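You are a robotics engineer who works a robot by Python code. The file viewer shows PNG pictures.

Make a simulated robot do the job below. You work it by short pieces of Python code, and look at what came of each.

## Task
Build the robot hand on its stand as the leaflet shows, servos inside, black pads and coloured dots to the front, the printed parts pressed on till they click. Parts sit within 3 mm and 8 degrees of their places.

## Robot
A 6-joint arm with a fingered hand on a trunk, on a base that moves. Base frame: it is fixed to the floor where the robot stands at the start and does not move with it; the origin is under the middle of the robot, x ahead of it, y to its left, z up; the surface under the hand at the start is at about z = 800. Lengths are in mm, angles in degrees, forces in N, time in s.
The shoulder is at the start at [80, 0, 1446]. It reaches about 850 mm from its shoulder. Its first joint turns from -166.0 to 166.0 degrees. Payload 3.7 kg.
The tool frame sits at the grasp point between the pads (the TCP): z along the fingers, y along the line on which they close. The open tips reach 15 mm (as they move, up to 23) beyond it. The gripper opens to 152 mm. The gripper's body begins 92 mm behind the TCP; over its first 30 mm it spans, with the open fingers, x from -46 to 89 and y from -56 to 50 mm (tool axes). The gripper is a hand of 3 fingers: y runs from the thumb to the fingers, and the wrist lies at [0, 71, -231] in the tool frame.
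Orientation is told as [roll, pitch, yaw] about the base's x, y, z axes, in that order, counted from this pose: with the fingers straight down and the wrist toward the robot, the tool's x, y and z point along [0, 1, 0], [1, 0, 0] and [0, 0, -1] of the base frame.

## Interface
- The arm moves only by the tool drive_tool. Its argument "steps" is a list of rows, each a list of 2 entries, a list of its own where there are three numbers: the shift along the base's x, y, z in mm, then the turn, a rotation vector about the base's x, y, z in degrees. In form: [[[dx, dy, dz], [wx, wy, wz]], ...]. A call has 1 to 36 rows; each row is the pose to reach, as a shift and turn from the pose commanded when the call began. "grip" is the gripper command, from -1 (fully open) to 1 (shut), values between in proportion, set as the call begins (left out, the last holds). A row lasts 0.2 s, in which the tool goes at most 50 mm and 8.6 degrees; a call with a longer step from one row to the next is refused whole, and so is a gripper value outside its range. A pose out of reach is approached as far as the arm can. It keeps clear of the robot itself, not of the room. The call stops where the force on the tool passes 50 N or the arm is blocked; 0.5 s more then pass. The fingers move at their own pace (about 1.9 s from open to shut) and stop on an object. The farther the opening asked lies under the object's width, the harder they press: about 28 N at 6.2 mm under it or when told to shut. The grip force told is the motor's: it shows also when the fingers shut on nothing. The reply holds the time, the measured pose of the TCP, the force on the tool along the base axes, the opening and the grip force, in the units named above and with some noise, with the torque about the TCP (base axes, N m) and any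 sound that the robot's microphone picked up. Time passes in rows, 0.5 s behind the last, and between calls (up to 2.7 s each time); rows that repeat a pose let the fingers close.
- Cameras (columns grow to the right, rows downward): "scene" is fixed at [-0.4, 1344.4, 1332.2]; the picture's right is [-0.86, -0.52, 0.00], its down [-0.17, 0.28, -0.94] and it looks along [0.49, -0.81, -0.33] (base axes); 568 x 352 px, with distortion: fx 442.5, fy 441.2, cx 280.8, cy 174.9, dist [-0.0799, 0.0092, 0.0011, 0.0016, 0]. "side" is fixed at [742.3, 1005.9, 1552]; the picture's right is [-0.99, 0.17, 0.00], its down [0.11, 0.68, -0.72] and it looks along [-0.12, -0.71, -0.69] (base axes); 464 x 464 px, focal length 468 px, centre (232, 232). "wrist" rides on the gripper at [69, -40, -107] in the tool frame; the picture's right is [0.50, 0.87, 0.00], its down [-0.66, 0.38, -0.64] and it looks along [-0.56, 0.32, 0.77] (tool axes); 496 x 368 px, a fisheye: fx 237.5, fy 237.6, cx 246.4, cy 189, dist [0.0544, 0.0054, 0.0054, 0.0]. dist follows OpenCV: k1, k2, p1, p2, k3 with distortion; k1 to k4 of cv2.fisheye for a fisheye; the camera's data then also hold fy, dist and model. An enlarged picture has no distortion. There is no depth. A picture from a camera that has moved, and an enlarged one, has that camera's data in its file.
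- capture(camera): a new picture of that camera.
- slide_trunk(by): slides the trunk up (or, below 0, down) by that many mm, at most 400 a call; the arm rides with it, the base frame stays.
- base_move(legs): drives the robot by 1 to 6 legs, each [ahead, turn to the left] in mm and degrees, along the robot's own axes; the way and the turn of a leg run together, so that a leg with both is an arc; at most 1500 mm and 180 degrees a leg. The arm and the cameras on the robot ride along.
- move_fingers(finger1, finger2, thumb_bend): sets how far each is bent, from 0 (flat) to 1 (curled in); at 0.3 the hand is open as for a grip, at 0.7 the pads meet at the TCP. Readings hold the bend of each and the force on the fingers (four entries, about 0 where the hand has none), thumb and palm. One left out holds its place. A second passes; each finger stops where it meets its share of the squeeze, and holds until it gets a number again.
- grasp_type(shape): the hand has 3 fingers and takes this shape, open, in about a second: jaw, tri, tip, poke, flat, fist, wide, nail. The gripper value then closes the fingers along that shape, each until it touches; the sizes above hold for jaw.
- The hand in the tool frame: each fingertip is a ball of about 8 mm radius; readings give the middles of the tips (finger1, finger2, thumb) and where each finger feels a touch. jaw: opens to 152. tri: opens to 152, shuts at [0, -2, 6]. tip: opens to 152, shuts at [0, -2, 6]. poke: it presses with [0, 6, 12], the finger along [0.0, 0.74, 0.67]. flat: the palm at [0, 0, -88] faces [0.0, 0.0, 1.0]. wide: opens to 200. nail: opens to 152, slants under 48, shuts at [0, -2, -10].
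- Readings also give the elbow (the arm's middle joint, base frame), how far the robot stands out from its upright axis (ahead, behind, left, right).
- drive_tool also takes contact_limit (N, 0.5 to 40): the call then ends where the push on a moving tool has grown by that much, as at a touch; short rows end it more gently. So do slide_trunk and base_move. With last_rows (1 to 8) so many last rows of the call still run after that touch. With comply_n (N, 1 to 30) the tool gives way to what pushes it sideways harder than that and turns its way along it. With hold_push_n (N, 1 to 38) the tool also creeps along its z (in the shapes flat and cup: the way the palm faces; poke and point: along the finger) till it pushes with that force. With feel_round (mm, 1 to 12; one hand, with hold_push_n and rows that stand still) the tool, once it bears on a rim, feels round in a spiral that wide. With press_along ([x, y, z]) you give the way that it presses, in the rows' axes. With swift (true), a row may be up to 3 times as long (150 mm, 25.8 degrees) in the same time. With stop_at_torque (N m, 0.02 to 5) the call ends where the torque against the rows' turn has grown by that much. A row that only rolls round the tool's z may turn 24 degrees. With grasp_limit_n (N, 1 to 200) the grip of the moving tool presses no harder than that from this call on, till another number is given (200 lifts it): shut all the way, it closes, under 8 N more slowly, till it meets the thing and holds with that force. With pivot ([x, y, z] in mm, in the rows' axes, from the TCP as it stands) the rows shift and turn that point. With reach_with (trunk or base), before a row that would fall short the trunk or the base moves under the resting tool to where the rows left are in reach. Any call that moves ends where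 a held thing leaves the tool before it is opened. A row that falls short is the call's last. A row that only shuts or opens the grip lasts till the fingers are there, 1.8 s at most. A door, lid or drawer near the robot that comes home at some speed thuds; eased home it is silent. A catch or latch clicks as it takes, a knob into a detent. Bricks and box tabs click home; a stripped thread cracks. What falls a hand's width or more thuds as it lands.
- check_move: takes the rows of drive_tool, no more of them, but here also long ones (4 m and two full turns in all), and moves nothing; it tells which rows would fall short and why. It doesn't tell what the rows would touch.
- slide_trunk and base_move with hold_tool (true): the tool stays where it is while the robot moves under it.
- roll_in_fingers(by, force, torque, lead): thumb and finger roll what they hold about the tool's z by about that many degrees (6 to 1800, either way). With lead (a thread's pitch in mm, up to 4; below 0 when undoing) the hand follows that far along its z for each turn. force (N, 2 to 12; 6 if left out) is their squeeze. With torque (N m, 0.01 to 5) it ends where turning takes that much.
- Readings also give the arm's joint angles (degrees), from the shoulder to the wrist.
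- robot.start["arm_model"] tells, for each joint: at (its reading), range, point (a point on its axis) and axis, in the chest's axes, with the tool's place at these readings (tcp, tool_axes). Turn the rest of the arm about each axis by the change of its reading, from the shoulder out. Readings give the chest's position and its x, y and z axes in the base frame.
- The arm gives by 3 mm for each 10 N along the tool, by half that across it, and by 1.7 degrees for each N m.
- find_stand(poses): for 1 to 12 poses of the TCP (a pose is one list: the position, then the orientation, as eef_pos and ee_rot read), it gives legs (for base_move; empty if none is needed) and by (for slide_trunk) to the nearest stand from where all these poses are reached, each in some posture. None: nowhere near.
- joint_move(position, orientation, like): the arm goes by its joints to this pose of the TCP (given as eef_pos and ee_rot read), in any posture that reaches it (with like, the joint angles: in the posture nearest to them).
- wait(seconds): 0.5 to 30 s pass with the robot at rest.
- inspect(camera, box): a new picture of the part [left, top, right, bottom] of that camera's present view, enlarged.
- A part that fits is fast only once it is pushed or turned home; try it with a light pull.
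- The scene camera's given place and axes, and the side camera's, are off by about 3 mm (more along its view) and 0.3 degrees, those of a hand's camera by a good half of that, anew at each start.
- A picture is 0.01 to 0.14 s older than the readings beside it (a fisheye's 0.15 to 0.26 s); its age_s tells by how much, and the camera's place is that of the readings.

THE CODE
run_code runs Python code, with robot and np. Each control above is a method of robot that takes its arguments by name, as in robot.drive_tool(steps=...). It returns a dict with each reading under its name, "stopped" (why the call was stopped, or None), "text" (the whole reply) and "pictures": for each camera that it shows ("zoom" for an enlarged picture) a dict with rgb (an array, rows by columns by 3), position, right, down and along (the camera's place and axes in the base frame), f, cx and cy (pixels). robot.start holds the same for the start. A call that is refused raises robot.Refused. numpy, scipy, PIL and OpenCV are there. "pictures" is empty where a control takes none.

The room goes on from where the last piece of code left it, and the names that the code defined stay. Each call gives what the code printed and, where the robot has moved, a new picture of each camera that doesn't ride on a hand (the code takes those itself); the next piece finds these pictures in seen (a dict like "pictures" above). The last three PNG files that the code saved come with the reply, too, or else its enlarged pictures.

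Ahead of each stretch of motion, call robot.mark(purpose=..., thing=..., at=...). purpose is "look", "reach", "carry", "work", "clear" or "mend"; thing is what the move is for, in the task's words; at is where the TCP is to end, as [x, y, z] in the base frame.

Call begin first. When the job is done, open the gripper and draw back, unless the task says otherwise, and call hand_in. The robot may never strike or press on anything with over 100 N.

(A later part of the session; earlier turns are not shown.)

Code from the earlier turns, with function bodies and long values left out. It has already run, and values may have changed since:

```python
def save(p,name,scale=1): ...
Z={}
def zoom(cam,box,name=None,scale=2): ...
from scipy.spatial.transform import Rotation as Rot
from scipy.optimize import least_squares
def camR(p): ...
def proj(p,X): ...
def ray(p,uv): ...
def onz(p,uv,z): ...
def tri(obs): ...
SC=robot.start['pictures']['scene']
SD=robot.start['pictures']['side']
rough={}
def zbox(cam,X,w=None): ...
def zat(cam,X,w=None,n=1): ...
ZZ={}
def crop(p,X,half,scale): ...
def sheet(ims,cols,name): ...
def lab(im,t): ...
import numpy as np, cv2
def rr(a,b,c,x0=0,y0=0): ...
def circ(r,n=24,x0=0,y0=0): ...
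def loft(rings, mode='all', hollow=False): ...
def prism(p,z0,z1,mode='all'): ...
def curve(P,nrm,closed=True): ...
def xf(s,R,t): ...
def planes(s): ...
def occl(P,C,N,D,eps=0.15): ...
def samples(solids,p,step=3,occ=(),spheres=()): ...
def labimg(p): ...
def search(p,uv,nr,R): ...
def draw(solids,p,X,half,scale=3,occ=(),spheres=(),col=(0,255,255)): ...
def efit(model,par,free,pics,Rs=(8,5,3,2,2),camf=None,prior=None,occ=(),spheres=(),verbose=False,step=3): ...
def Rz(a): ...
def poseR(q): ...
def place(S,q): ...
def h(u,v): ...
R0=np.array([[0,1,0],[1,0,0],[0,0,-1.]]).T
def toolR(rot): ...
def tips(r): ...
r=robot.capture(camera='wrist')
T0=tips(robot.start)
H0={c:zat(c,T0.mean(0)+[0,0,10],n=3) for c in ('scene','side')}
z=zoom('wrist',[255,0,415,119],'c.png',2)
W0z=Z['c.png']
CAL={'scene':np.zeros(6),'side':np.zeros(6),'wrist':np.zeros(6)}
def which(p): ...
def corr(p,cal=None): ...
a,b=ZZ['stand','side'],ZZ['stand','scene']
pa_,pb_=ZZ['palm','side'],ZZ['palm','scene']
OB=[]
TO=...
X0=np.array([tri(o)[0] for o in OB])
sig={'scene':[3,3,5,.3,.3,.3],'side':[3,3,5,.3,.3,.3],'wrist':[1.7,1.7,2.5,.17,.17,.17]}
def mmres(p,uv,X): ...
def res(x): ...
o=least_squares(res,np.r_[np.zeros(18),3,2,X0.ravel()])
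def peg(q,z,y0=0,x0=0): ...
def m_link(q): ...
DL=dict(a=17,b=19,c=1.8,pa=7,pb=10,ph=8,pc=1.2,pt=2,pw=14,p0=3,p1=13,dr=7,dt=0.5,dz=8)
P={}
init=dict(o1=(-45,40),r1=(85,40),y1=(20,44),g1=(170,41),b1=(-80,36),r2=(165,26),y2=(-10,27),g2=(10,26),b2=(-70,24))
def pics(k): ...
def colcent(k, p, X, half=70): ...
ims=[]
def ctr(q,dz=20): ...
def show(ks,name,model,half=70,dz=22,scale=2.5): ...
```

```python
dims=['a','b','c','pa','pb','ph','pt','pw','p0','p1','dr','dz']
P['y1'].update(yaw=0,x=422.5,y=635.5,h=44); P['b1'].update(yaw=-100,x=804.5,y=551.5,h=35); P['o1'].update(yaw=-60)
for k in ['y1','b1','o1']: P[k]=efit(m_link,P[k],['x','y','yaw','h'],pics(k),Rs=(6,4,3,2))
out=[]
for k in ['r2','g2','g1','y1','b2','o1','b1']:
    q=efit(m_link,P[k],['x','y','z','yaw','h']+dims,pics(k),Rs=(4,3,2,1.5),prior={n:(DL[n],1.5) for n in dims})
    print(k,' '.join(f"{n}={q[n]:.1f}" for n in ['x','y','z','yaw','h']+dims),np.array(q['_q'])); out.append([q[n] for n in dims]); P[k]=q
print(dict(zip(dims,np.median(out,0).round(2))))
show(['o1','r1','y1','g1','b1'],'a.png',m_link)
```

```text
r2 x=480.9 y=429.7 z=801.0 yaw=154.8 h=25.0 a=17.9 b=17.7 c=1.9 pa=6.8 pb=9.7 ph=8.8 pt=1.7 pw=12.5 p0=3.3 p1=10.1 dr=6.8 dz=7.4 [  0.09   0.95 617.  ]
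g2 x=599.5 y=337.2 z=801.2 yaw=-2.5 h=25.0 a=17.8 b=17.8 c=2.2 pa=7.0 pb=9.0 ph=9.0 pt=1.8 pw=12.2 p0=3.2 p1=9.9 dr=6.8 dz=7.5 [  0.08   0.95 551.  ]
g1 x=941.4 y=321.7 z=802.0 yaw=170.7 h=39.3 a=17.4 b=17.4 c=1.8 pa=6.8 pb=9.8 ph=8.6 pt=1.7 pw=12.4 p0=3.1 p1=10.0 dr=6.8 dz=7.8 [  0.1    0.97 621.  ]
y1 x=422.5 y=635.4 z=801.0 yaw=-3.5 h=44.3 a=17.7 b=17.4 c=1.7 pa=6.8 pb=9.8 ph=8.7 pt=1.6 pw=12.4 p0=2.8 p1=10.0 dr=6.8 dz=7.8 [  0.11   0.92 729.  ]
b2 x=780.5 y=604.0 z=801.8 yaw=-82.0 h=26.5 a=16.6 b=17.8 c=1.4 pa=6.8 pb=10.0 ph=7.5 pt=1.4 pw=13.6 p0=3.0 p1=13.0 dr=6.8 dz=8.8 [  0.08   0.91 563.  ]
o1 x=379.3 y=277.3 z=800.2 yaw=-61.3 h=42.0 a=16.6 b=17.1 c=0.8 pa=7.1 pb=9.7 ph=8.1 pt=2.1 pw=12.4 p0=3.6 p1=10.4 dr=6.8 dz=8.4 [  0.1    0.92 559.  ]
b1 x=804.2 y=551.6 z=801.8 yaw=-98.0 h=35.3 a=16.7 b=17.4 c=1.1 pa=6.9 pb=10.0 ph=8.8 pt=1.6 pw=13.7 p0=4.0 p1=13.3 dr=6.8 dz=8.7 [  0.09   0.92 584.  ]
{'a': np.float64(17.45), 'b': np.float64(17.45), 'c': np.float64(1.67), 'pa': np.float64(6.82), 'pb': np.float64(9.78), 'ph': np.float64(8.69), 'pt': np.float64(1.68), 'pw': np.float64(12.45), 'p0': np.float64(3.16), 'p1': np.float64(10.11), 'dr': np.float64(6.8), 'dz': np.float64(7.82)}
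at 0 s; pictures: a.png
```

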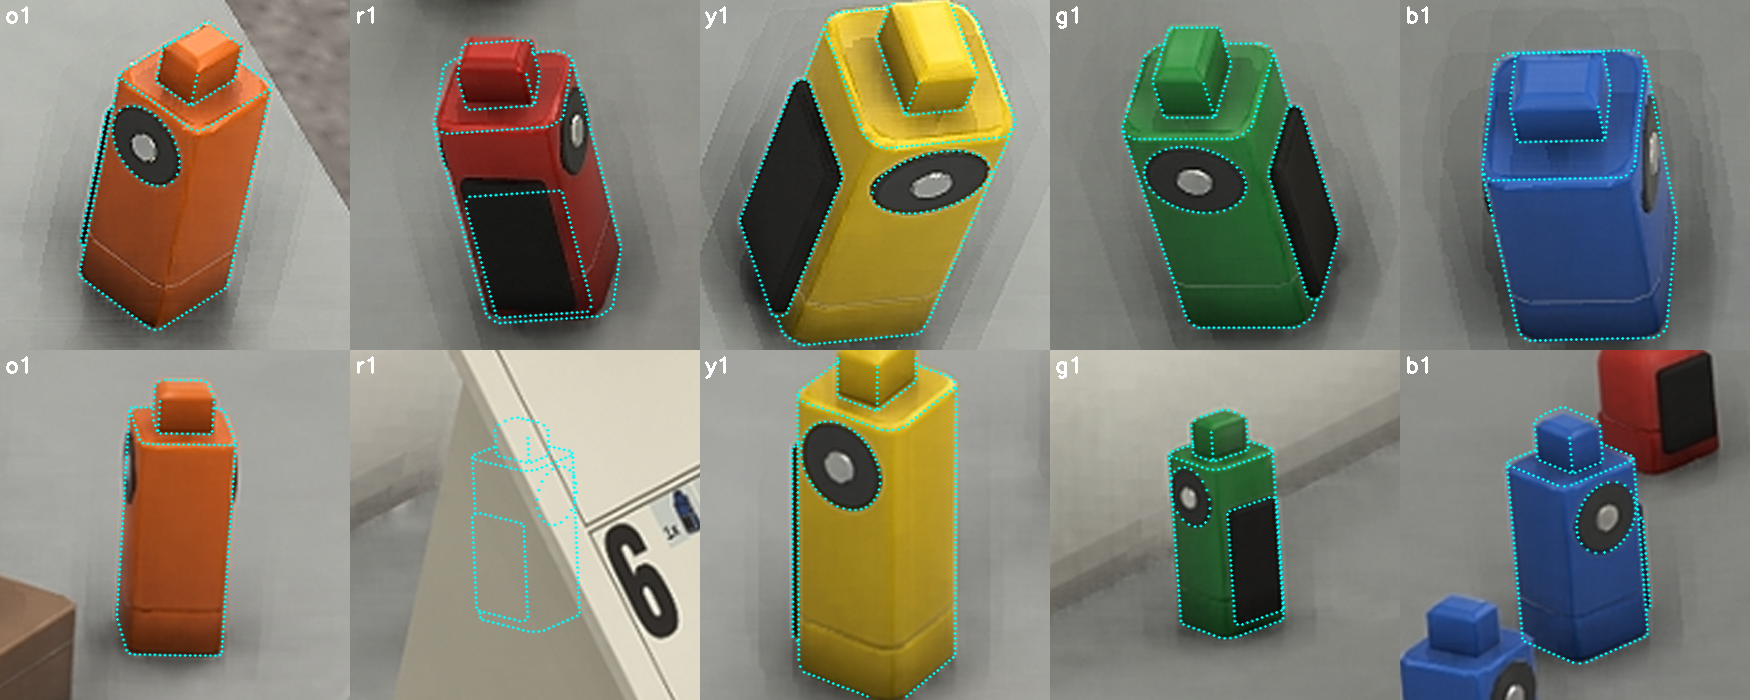

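```python
def rq(a,b,r,x0=0,y0=0,n=3):
    out=[]
    for k,(sx,sy) in enumerate([(1,1),(-1,1),(-1,-1),(1,-1)]):
        t=np.radians(90*k+np.linspace(0,90,n+1)); out.append(np.c_[sx*(a/2-r)+r*np.cos(t),sy*(b/2-r)+r*np.sin(t)])
    return np.vstack(out)+[x0,y0]
def disc_x(x,y,z,r,s=1): C=circ(r,20); return curve(np.c_[np.full(20,x),C[:,0]+y,C[:,1]+z],[s,0,0])
def m_link(q):
    a,b,H,c=q['a'],q['b'],q['h'],q['c']; e=q.get('e',0.6)
    S=[loft([(rq(a,b,c),0),(rq(a,b,c),H-e),(rq(a-2*e,b-2*e,c-e),H)],'sil'),peg(q,H)]
    S.append(prism(rr(q['pt'],q['pw'],0,a/2+q['pt']/2),q['p0'],H-q['p1'],'sil'))
    for s in (1,-1):
        C=circ(q['dr'],20); S.append(curve(np.c_[C[:,0],np.full(20,s*(b/2+q['dt'])),C[:,1]+H-q['dz']],[0,s,0]))
    return place(S,q)
def m_tip(q):
    a,H,c,a2=q['a'],q['h'],q['c'],q['a2']
    S=[prism(rq(a,a,c),0,q['hb'],'sil'),loft([(rq(a2,a2,q['c2']),q['hb']),(rq(a2,a2,q['c2']),H-q['d1']),(rq(q['a3'],q['a3'],q['c2']*q['a3']/a2),H-q['d2']),(rq(q['a4'],q['a4'],q['c2']*q['a4']/a2),H)],'sil')]
    S.append(prism(rr(q['pt']+1,q['pw'],0,a/2+q['pt']/2-0.5),q['p0'],H-q['p1'],'sil'))
    return place(S,q)
def m_servo(q):
    a,b,H=q['a'],q['b'],q['h']; e=0.5
    return place([loft([(rr(a,b,.3),0),(rr(a,b,.3),H-e),(rr(a-2*e,b-2*e,.1),H)],'sil'),prism(circ(q['kr'],12),H,H+q['kh'],'sil')],q)
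def m_bar(q):
    a,b,H,c=q['a'],q['b'],q['h'],q['c']; e=0.6
    S=[loft([(rq(a,b,c),0),(rq(a,b,c),H-e),(rq(a-2*e,b-2*e,c-e),H)],'sil')]+[peg(q,H,(i-1.5)*q['pitch']) for i in range(4)]
    S+=[disc_x(a/2+.4,(i-1.5)*q['pitch'],q['dz'],q['dr']) for i in range(4)]
    return place(S,q)
def m_palm(q):
    a,b,H,c=q['a'],q['b'],q['h'],q['c']
    S=[prism(rq(a,b,c,n=2),H-q['h1'],H,'sil'),prism(rq(a,q['bw'],c,n=2),0,q['h0'],'sil'),
       loft([(rq(a,q['bw'],c,n=2),q['h0']),(rq(a,b,c,n=2),q['h2']),(rq(a,b,c,n=2),H-q['h1'])],'occ')]
    for i in range(4):
        C=rr(q['ka'],q['kb'],0,0,(i-1.5)*q['pitch']); S.append(curve(np.c_[C,np.full(4,H)],[0,0,1]))
    S.append(prism(rr(q['ta'],q['tl']-b/2+4,0,0,-(q['tl']+b/2-4)/2),q['th']-13,q['th'],'occ'))
    ta,tl,th=q['ta']/2,q['tl'],q['th']
    S.append(curve([(ta,-b/2-3,th),(ta,-tl,th),(-ta,-tl,th),(-ta,-b/2-3,th)],[0,0,1],False))
    S.append(peg(q,th,-q['ty_']))
    S.append(prism(rr(q['pt'],q['pw'],0,a/2+q['pt']/2),q['p0'],q['p1'],'sil'))
    return place(S,q)
def m_stand(q):
    a,b,t=q['a'],q['b'],q['t']; H=q['h']
    def K(c): return np.array([(q['ka']/2-c,-q['kf']/2+1.3*c),(q['ka']/2-c,q['kf']/2-1.3*c),(-q['ka']/2+c,q['kb']/2-.75*c),(-q['ka']/2+c,-q['kb']/2+.75*c)])+[q['kx'],0]
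    return place([prism(rr(a,b,0),0,t),prism(circ(q['r'],32),t,H),loft([(K(0),H),(K(0),H+q['kh']-2),(K(2),H+q['kh'])])],q)
DL.update(a=18,b=18,c=3,pa=7,pb=10,ph=8,pc=1.5,pt=1.6,pw=12.5,p0=3.1,p1=10.5,dr=6.8,dz=8.2,dt=0.3)
HL=dict(o1=42,r1=40,y1=45,g1=40,b1=36,r2=26,y2=26,g2=26,b2=26)
for k in HL:
    q=dict(DL,**{n:P[k][n] for n in('x','y','yaw')},z=801,h=HL[k])
    P[k]=efit(m_link,q,['x','y','yaw','h']+([] if k in('r1','y2') else ['z']),pics(k),Rs=(4,3,2,1.5)); q=P[k]
    print(k,' '.join(f"{n}={q[n]:.1f}" for n in ['x','y','z','yaw','h']),np.array(q['_q']))
def pr(k,ns): q=P[k]; print(k,' '.join(f"{n}={q[n]:.1f}" for n in ns),np.array(q['_q']))
DT=dict(a=18,c=3,a2=17,c2=4,hb=9,d1=8,d2=2.5,a3=13,a4=6,pt=1.6,pw=12.5,p0=3,p1=7)
for k,yw in dict(o3=65,r3=175,y3=5,g3=-135,b3=-60).items():
    ps=pics(k); c=onz(ps[0],colcent(k,ZZ[k,'side'],rough[k]),801+13)
    q=efit(m_tip,dict(DT,x=c[0],y=c[1],z=801,yaw=yw,h=29),['x','y','yaw','h'],ps,Rs=(8,5,3))
    td=['a2','c2','d1','d2','a3','a4','pt','pw','p0','p1']
    P[k]=efit(m_tip,q,['x','y','z','yaw','h']+td,ps,Rs=(3,2,2),prior={n:(DT[n],1) for n in td}); pr(k,['x','y','z','yaw','h']+td)
show(['o3','r3','y3','g3','b3'],'a.png',m_tip,dz=14)
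for k,yw in dict(s1=55,s2=115,s3=35,s4=5).items():
    ps=pics(k); c=onz(ps[0],colcent(k,ZZ[k,'side'],rough[k]),801+13.5)
    q=efit(m_servo,dict(a=23,b=12,h=27,kr=2.5,kh=2.5,x=c[0],y=c[1],z=801,yaw=yw),['x','y','yaw'],ps,Rs=(8,5,3))
    P[k]=efit(m_servo,q,['x','y','z','yaw','a','b','h','kr','kh'],ps,Rs=(3,2,2)); pr(k,['x','y','z','yaw','a','b','h','kr','kh'])
show(['s1','s2','s3','s4'],'b.png',m_servo,dz=14)
```

```text
o1 x=379.3 y=277.3 z=800.7 yaw=-61.9 h=41.5 [  0.33   0.91 278.  ]
r1 x=915.5 y=189.8 z=801.0 yaw=79.4 h=39.7 [  0.3    0.87 201.  ]
y1 x=422.4 y=635.4 z=801.3 yaw=-2.9 h=44.5 [  0.29   0.94 427.  ]
g1 x=941.6 y=321.5 z=802.1 yaw=170.4 h=39.5 [  0.31   0.86 344.  ]
b1 x=804.3 y=551.5 z=802.3 yaw=-97.9 h=34.3 [  0.29   0.91 288.  ]
r2 x=480.9 y=429.7 z=801.2 yaw=154.8 h=25.6 [  0.23   0.92 327.  ]
y2 x=927.4 y=110.4 z=801.0 yaw=-22.4 h=25.5 [  0.14   0.97 133.  ]
g2 x=599.5 y=337.2 z=801.3 yaw=-2.3 h=25.6 [  0.28   0.93 264.  ]
b2 x=780.4 y=603.9 z=802.8 yaw=-81.9 h=24.9 [  0.25   0.85 259.  ]
o3 x=414.5 y=567.1 z=801.1 yaw=68.2 h=31.9 a2=17.8 c2=4.5 d1=8.4 d2=3.1 a3=14.3 a4=6.6 pt=1.1 pw=12.7 p0=1.6 p1=7.3 [  0.08   0.93 442.  ]
r3 x=848.9 y=483.3 z=802.4 yaw=173.3 h=27.8 a2=18.4 c2=5.2 d1=9.1 d2=3.0 a3=14.6 a4=6.6 pt=1.5 pw=11.6 p0=0.8 p1=6.7 [  0.12   0.95 392.  ]
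y3 x=517.7 y=381.8 z=801.1 yaw=0.4 h=28.0 a2=17.5 c2=4.2 d1=7.4 d2=3.1 a3=14.2 a4=6.4 pt=1.5 pw=11.9 p0=4.0 p1=7.0 [  0.07   0.96 386.  ]
g3 x=538.2 y=452.1 z=801.3 yaw=-143.7 h=28.1 a2=17.5 c2=4.5 d1=8.2 d2=3.3 a3=14.5 a4=6.2 pt=1.6 pw=12.1 p0=3.9 p1=7.2 [  0.08   0.97 412.  ]
b3 x=898.6 y=551.6 z=802.6 yaw=-61.1 h=27.5 a2=17.7 c2=4.7 d1=8.1 d2=2.9 a3=14.8 a4=6.5 pt=1.4 pw=12.5 p0=3.0 p1=6.4 [  0.07   0.95 420.  ]
s1 x=451.5 y=236.3 z=801.2 yaw=51.9 a=23.1 b=11.8 h=25.7 kr=2.6 kh=2.9 [  0.2    0.97 174.  ]
s2 x=579.0 y=662.6 z=802.7 yaw=114.5 a=22.8 b=12.0 h=25.2 kr=2.9 kh=2.7 [  0.24   0.84 218.  ]
s3 x=746.6 y=491.7 z=803.0 yaw=38.4 a=22.8 b=11.7 h=25.4 kr=2.8 kh=2.8 [  0.22   0.88 194.  ]
s4 x=731.3 y=541.2 z=802.7 yaw=10.1 a=23.0 b=11.8 h=25.6 kr=2.7 kh=2.8 [  0.23   0.89 202.  ]
at 0 s; pictures: a.png, b.png
```

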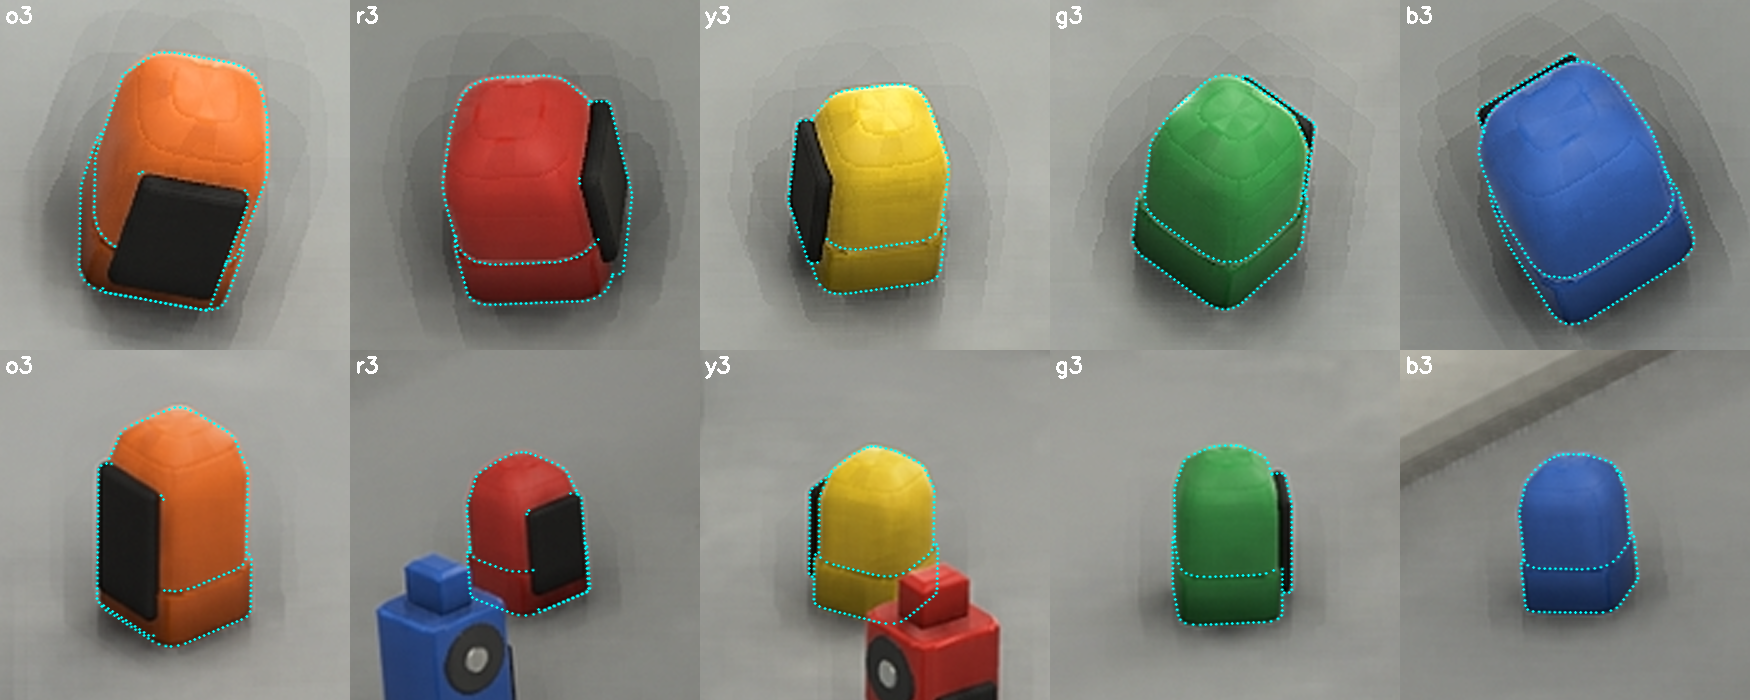

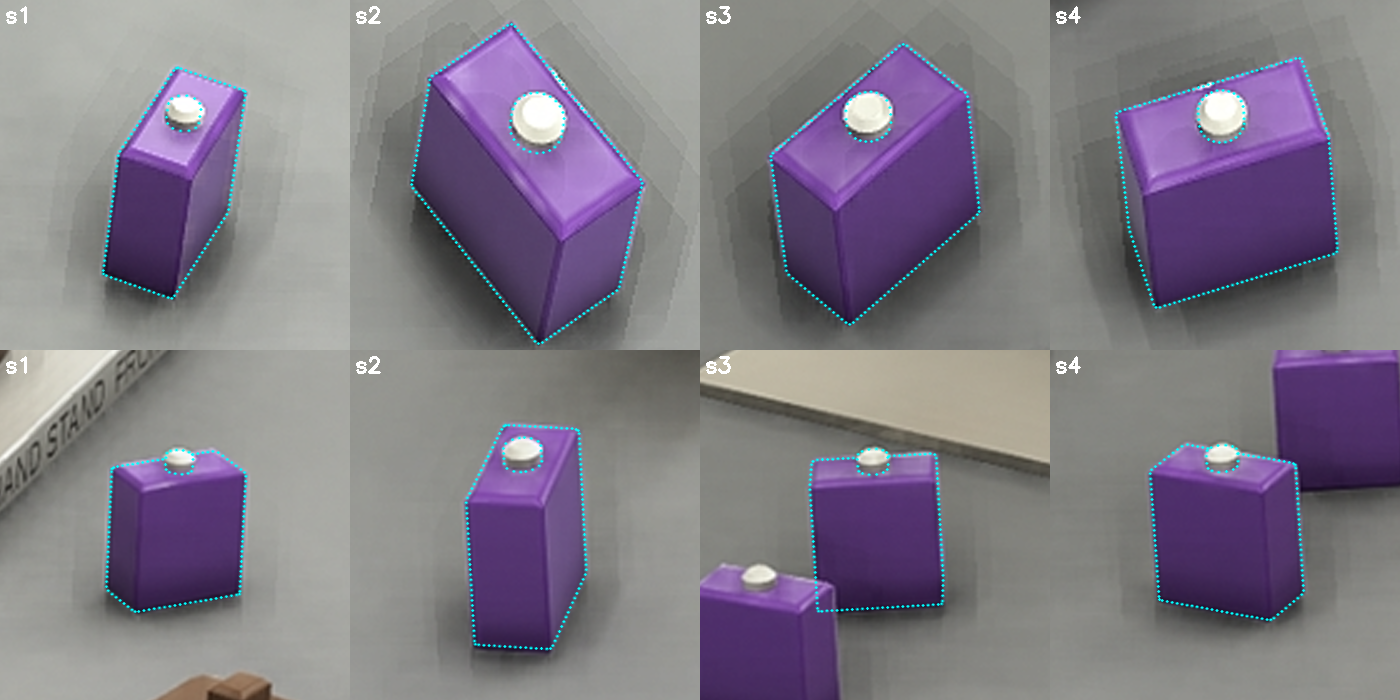

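```python
b_s,b_c=corr(ZZ['bar','side']),corr(ZZ['bar','scene'])
A=tri([(b_s,h(435,220)),(b_c,h(738,230))])[0]; B=tri([(b_s,h(513,560)),(b_c,h(528,353))])[0]; print(A,B,np.linalg.norm(A-B)/3)
yw=np.degrees(np.arctan2(*(B-A)[1::-1]))-90; c=(A+B)/2
q=dict(a=34,b=110,h=A[2]-801-8,c=3,pa=7,pb=10,ph=8,pc=1.5,pitch=27,dz=11,dr=5,x=c[0],y=c[1],z=801,yaw=yw)
q=efit(m_bar,q,['x','y','yaw','a','b','h'],[b_s,b_c],Rs=(8,5,3))
P['bar']=efit(m_bar,q,['x','y','z','yaw','a','b','h','pitch','dz','dr','ph'],[b_s,b_c],Rs=(4,3,2)); pr('bar',['x','y','z','yaw','a','b','h','pitch','dz','dr','ph'])
p_s,p_c=corr(ZZ['palm','side']),corr(ZZ['palm','scene'])
print(tri([(p_s,h(697,805)),(p_c,h(486,456))]),tri([(p_s,h(802,874)),(p_c,h(522,516))]),tri([(p_s,h(448,795)),(p_c,h(540,575))])[0],onz(p_c,h(645,585),801),onz(p_c,h(746,450),801),onz(p_s,h(448,795),801),onz(p_s,h(243,468),801))
q=dict(a=34,b=110,h=64,c=3,h1=14,h0=13,h2=34,bw=70,ka=24,kb=12.5,pitch=27,ta=24,tl=85,th=38,ty_=72,pa=7,pb=10,ph=8,pc=1.5,pt=1.6,pw=56,p0=20,p1=46,x=618.6,y=526,z=801,yaw=-163.8)
P['palm']=q
s_s,s_c=corr(ZZ['stand','side']),corr(ZZ['stand','scene'])
q=dict(a=100,b=150,t=10,h=41,r=30,ka=15,kf=42,kb=28,kx=0,kh=12,x=548.8,y=175.5,z=801,yaw=183.4)
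q=efit(m_stand,q,['x','y','yaw','r','h'],[s_s,s_c],Rs=(6,4,3))
P['stand']=q; pr('stand',['x','y','yaw','r','h'])
sheet([draw(m_bar(P['bar']),p,ctr(P['bar'],12),170,2) for p in (b_s,b_c)],2,'a.png')
sheet([draw(m_palm(P['palm']),p,ctr(P['palm'],35)+[0,12,0],230,1.8) for p in (p_s,p_c)],2,'b.png')
sheet([draw(m_stand(P['stand']),p,ctr(P['stand'],35),110,3.5) for p in (s_s,s_c)],2,'c.png')
```

```text
[399.71 329.46 830.89] [413.38 410.66 831.79] 27.448596475366653
bar x=406.4 y=371.2 z=800.6 yaw=-9.4 a=33.7 b=110.0 h=23.8 pitch=27.1 dz=11.1 dr=5.0 ph=8.1 [  0.16   0.97 678.  ]
(array([597.37, 599.29, 850.7 ]), [0.24676008192504448, 0.2467600819252061]) (array([583.42, 607.71, 844.27]), [1.2212585314080817, 1.2212585314078266]) [621.44 556.67 795.93] [594.47 551.92 801.  ] [611.44 490.59 801.  ] [623.99 562.82 801.  ] [644.31 499.92 801.  ]
stand x=548.8 y=174.8 yaw=183.3 r=31.3 h=38.8 [   0.59    0.57 1311.  ]
at 0 s; pictures: a.png, b.png, c.png
```

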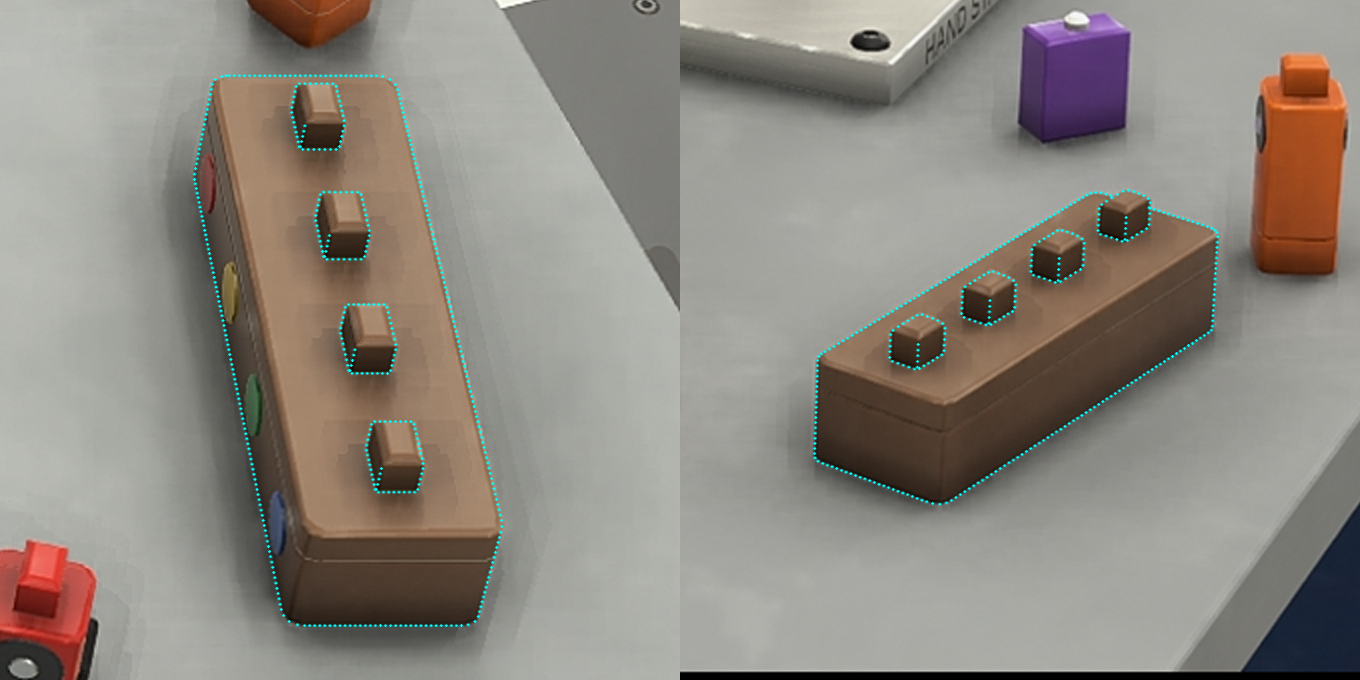

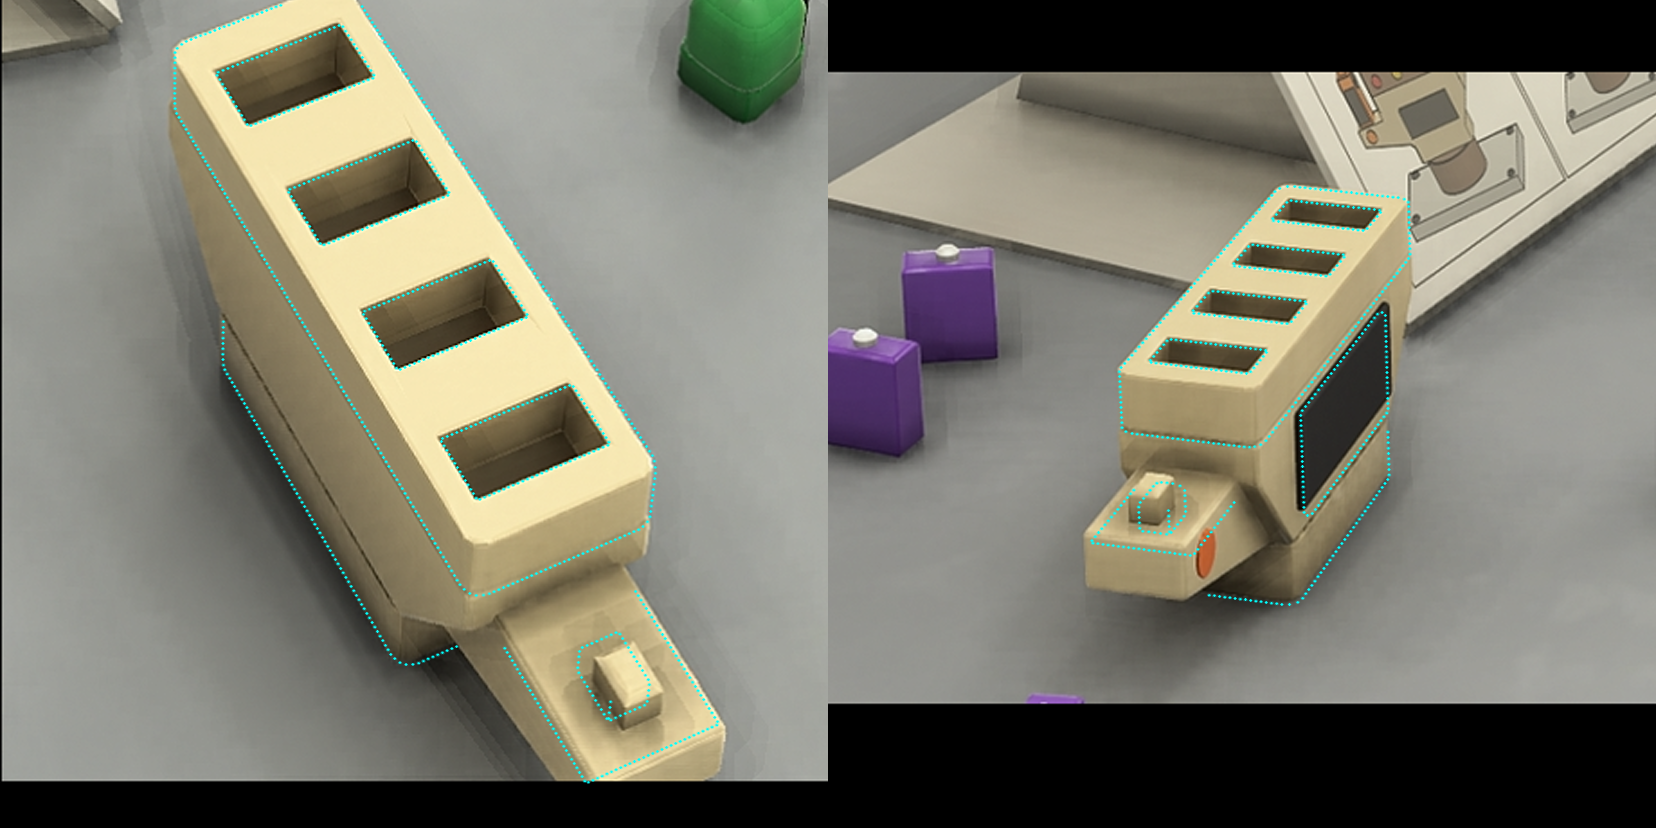

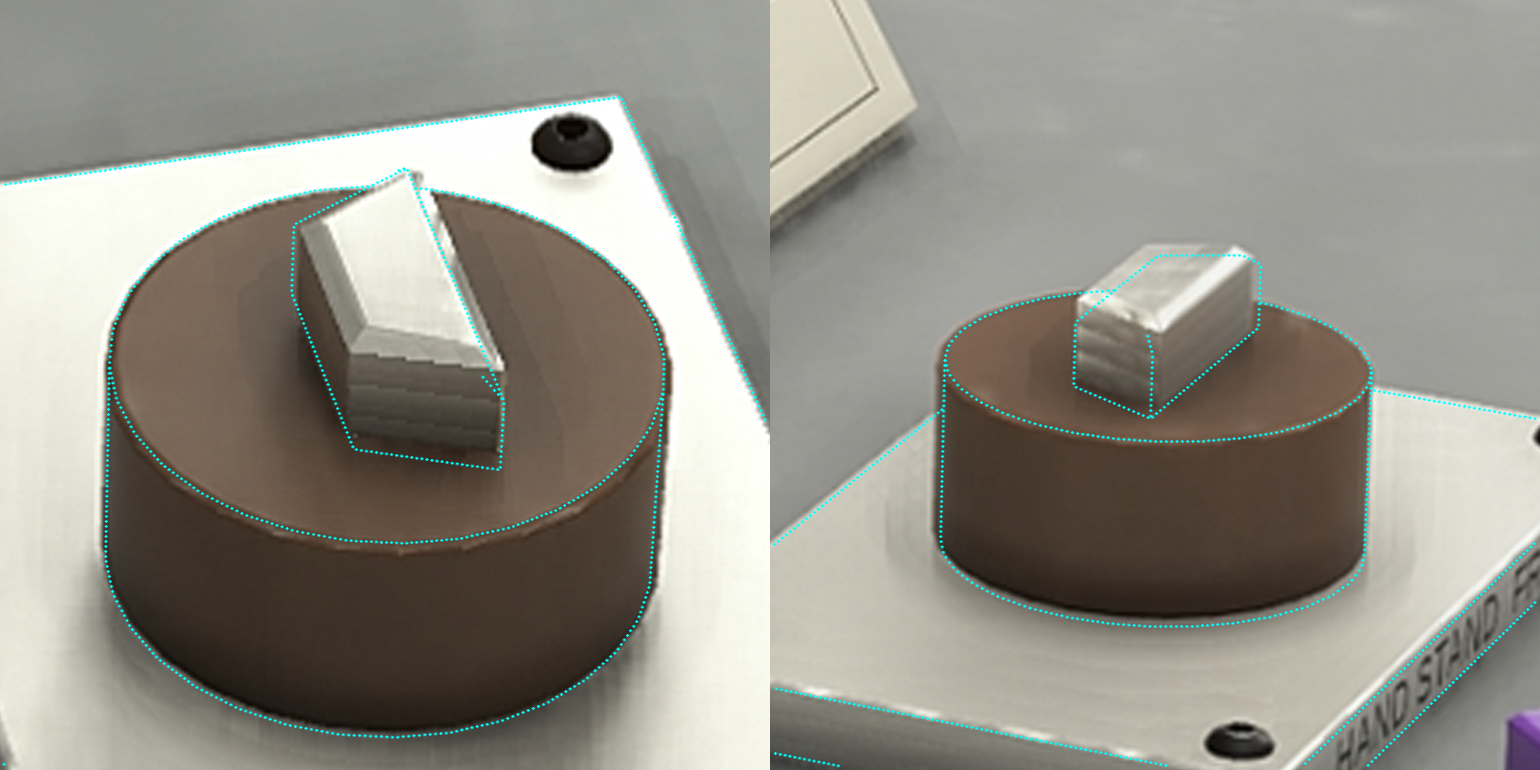

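```python
def m_palm(q):
    a,b,H,c=q['a'],q['b'],q['h'],q['c']
    S=[loft([(rq(a,b,c,n=2),q['h2']),(rq(a,b,c,n=2),H-.5),(rq(a-1,b-1,c-.5,n=2),H)],'sil'),prism(rq(a,q['bw'],c,n=2),0,q['h0'],'sil'),
       loft([(rq(a,q['bw'],c,n=2),q['h0']),(rq(a,b,c,n=2),q['h2']),(rq(a,b,c,n=2),q['h2']+1)],'occ')]
    for i in range(4):
        C=rr(q['ka'],q['kb'],0,0,(i-1.5)*q['pitch']); S.append(curve(np.c_[C,np.full(4,H)],[0,0,1]))
    ta,tl,th,x0=q['ta']/2,q['tl'],q['th'],q['tx_']
    S.append(prism(rr(q['ta'],tl-b/2+10,0,x0,-(tl+b/2-10)/2),th-12,th,'occ'))
    S.append(curve([(x0+ta,-b/2-3,th),(x0+ta,-tl,th),(x0-ta,-tl,th),(x0-ta,-b/2-3,th)],[0,0,1],False))
    S.append(peg(q,th,-q['ty_'],x0))
    S.append(prism(rr(q['pt'],q['pw'],0,a/2+q['pt']/2),q['p0'],q['p1'],'sil'))
    return place(S,q)
ZZ['palm','side']=zat('side',ctr(P['palm'],35)+[0,15,0],w=92,n=3)
q=dict(P['palm'],tx_=0,ty_=76,tl=89,th=42,h2=42,pw=58,p0=20,p1=47)
fr=['x','y','z','yaw','a','b','h','h2','bw','ka','kb','pitch','ta','tl','th','tx_','ty_','pw','p0','p1']
P['palm']=efit(m_palm,q,fr,pics('palm'),Rs=(6,4,3,2),prior={n:(q[n],3) for n in fr}); pr('palm',fr)
q=dict(P['stand'],t=12,h=40,r=32,z=800,kx=0,ka=15,kf=40,kb=28)
fr=['x','y','z','yaw','a','b','t','h','r','ka','kf','kb','kx','kh']
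P['stand']=efit(m_stand,q,fr,pics('stand')+[corr(W0z)],Rs=(5,3,2,2),prior={n:(q[n],3) for n in fr}); pr('stand',fr)
sheet([draw(m_palm(P['palm']),p,ctr(P['palm'],35)+[0,12,0],210,1.9) for p in pics('palm')],2,'b.png')
sheet([draw(m_stand(P['stand']),p,ctr(P['stand'],35),110,3.5) for p in pics('stand')],2,'c.png')
```

```text
palm x=619.0 y=525.8 z=802.0 yaw=-163.9 a=34.2 b=110.5 h=63.3 h2=40.0 bw=69.8 ka=23.9 kb=12.9 pitch=27.0 ta=23.8 tl=88.8 th=40.4 tx_=-0.0 ty_=76.8 pw=63.5 p0=21.9 p1=46.2 [   0.06    0.95 1597.  ]
stand x=548.8 y=175.6 z=801.6 yaw=183.2 a=100.2 b=151.0 t=10.3 h=38.2 r=31.9 ka=15.3 kf=37.7 kb=21.3 kx=-0.2 kh=14.7 [   0.26    0.82 2267.  ]
at 0 s; pictures: b.png, c.png
```

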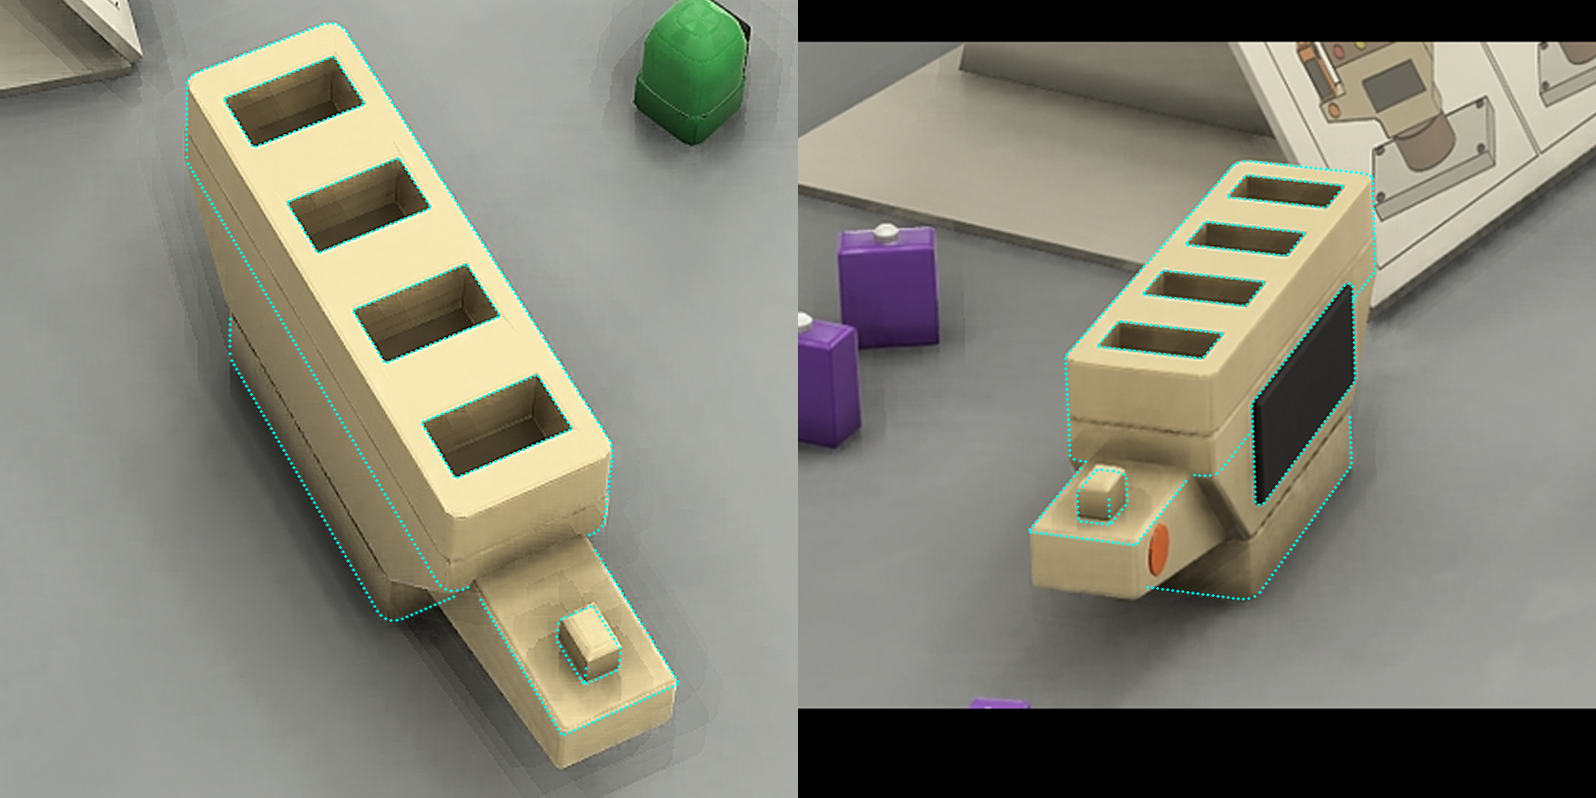

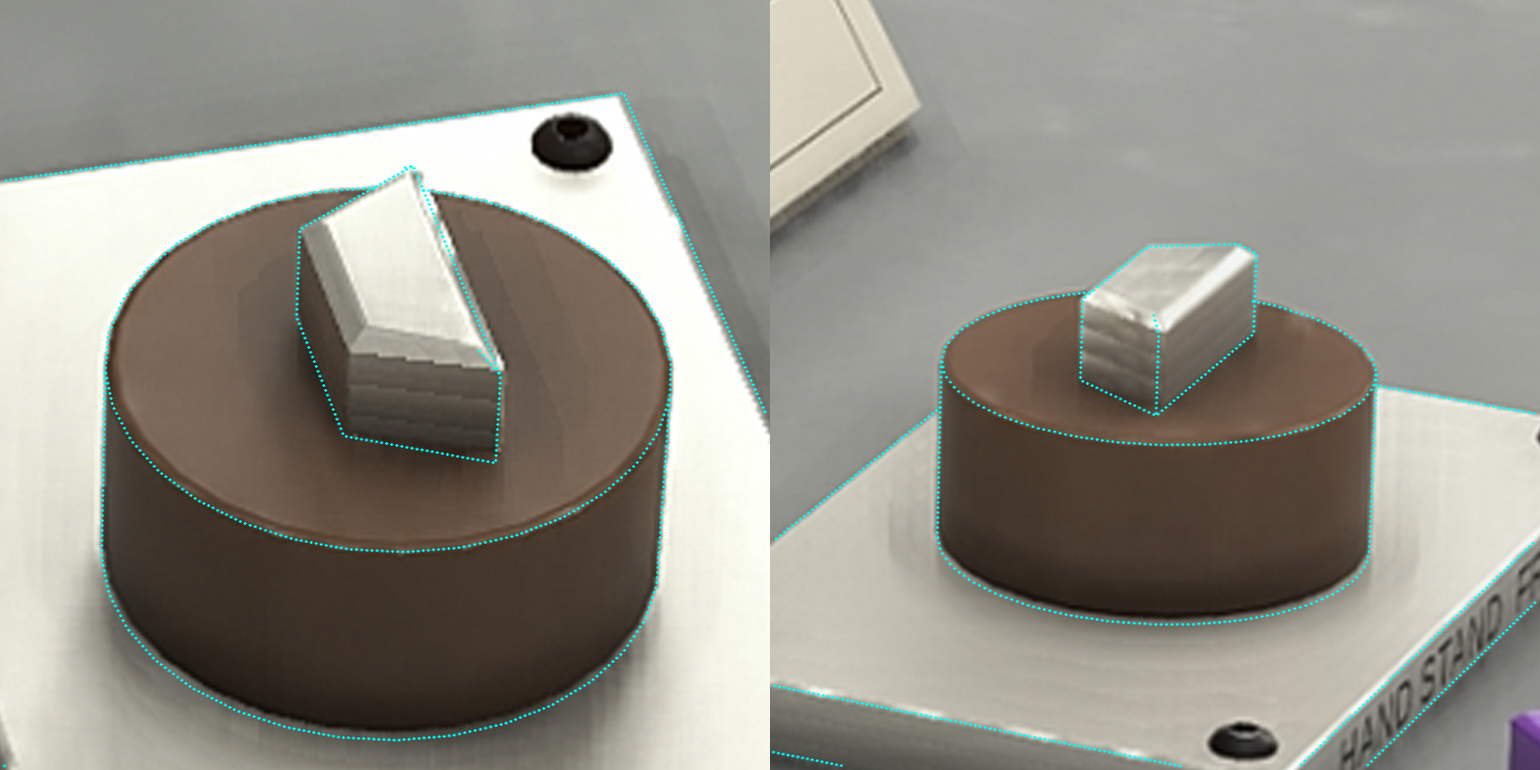

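```python
z1=zoom('side',[100,70,260,330],'a.png',2); z2=zoom('side',[300,60,464,380],'b.png',2); z3=zoom('scene',[290,150,568,352],'c.png',2)
print({k:v for k,v in z1.items() if k!='rgb'},z1['rgb'].shape)
print(robot.find_stand(poses=[[941,321,835,0,0,120]]))
print(robot.find_stand(poses=[[927,110,825,0,0,70]]))
print(robot.find_stand(poses=[[898,551,825,0,0,30]]))
```

```text
{'position': array([ 742.3, 1005.9, 1552. ]), 'right': array([-0.99,  0.17,  0.  ]), 'down': array([ 0.11,  0.68, -0.72]), 'along': array([-0.12, -0.71, -0.69]), 'f': 834.2, 'cx': 324.8, 'cy': 289.1, 'age_s': 0.079} (464, 464, 3)
{'stopped': None, 'text': 'legs: [[0.0, 31.0], [437.3, 0.0], [0.0, -31.0]]\nby: -300.0', 'legs': [[0.0, 31.0], [437.3, 0.0], [0.0, -31.0]], 'by': -300.0, 'pictures': {}}
{'stopped': None, 'text': 'legs: [[0.0, 31.0], [437.3, 0.0], [0.0, -31.0]]\nby: -200.0', 'legs': [[0.0, 31.0], [437.3, 0.0], [0.0, -31.0]], 'by': -200.0, 'pictures': {}}
{'stopped': None, 'text': 'legs: None\nby: None', 'legs': None, 'by': None, 'pictures': {}}
at 0 s; pictures: scene, side, a.png, b.png, c.png
```

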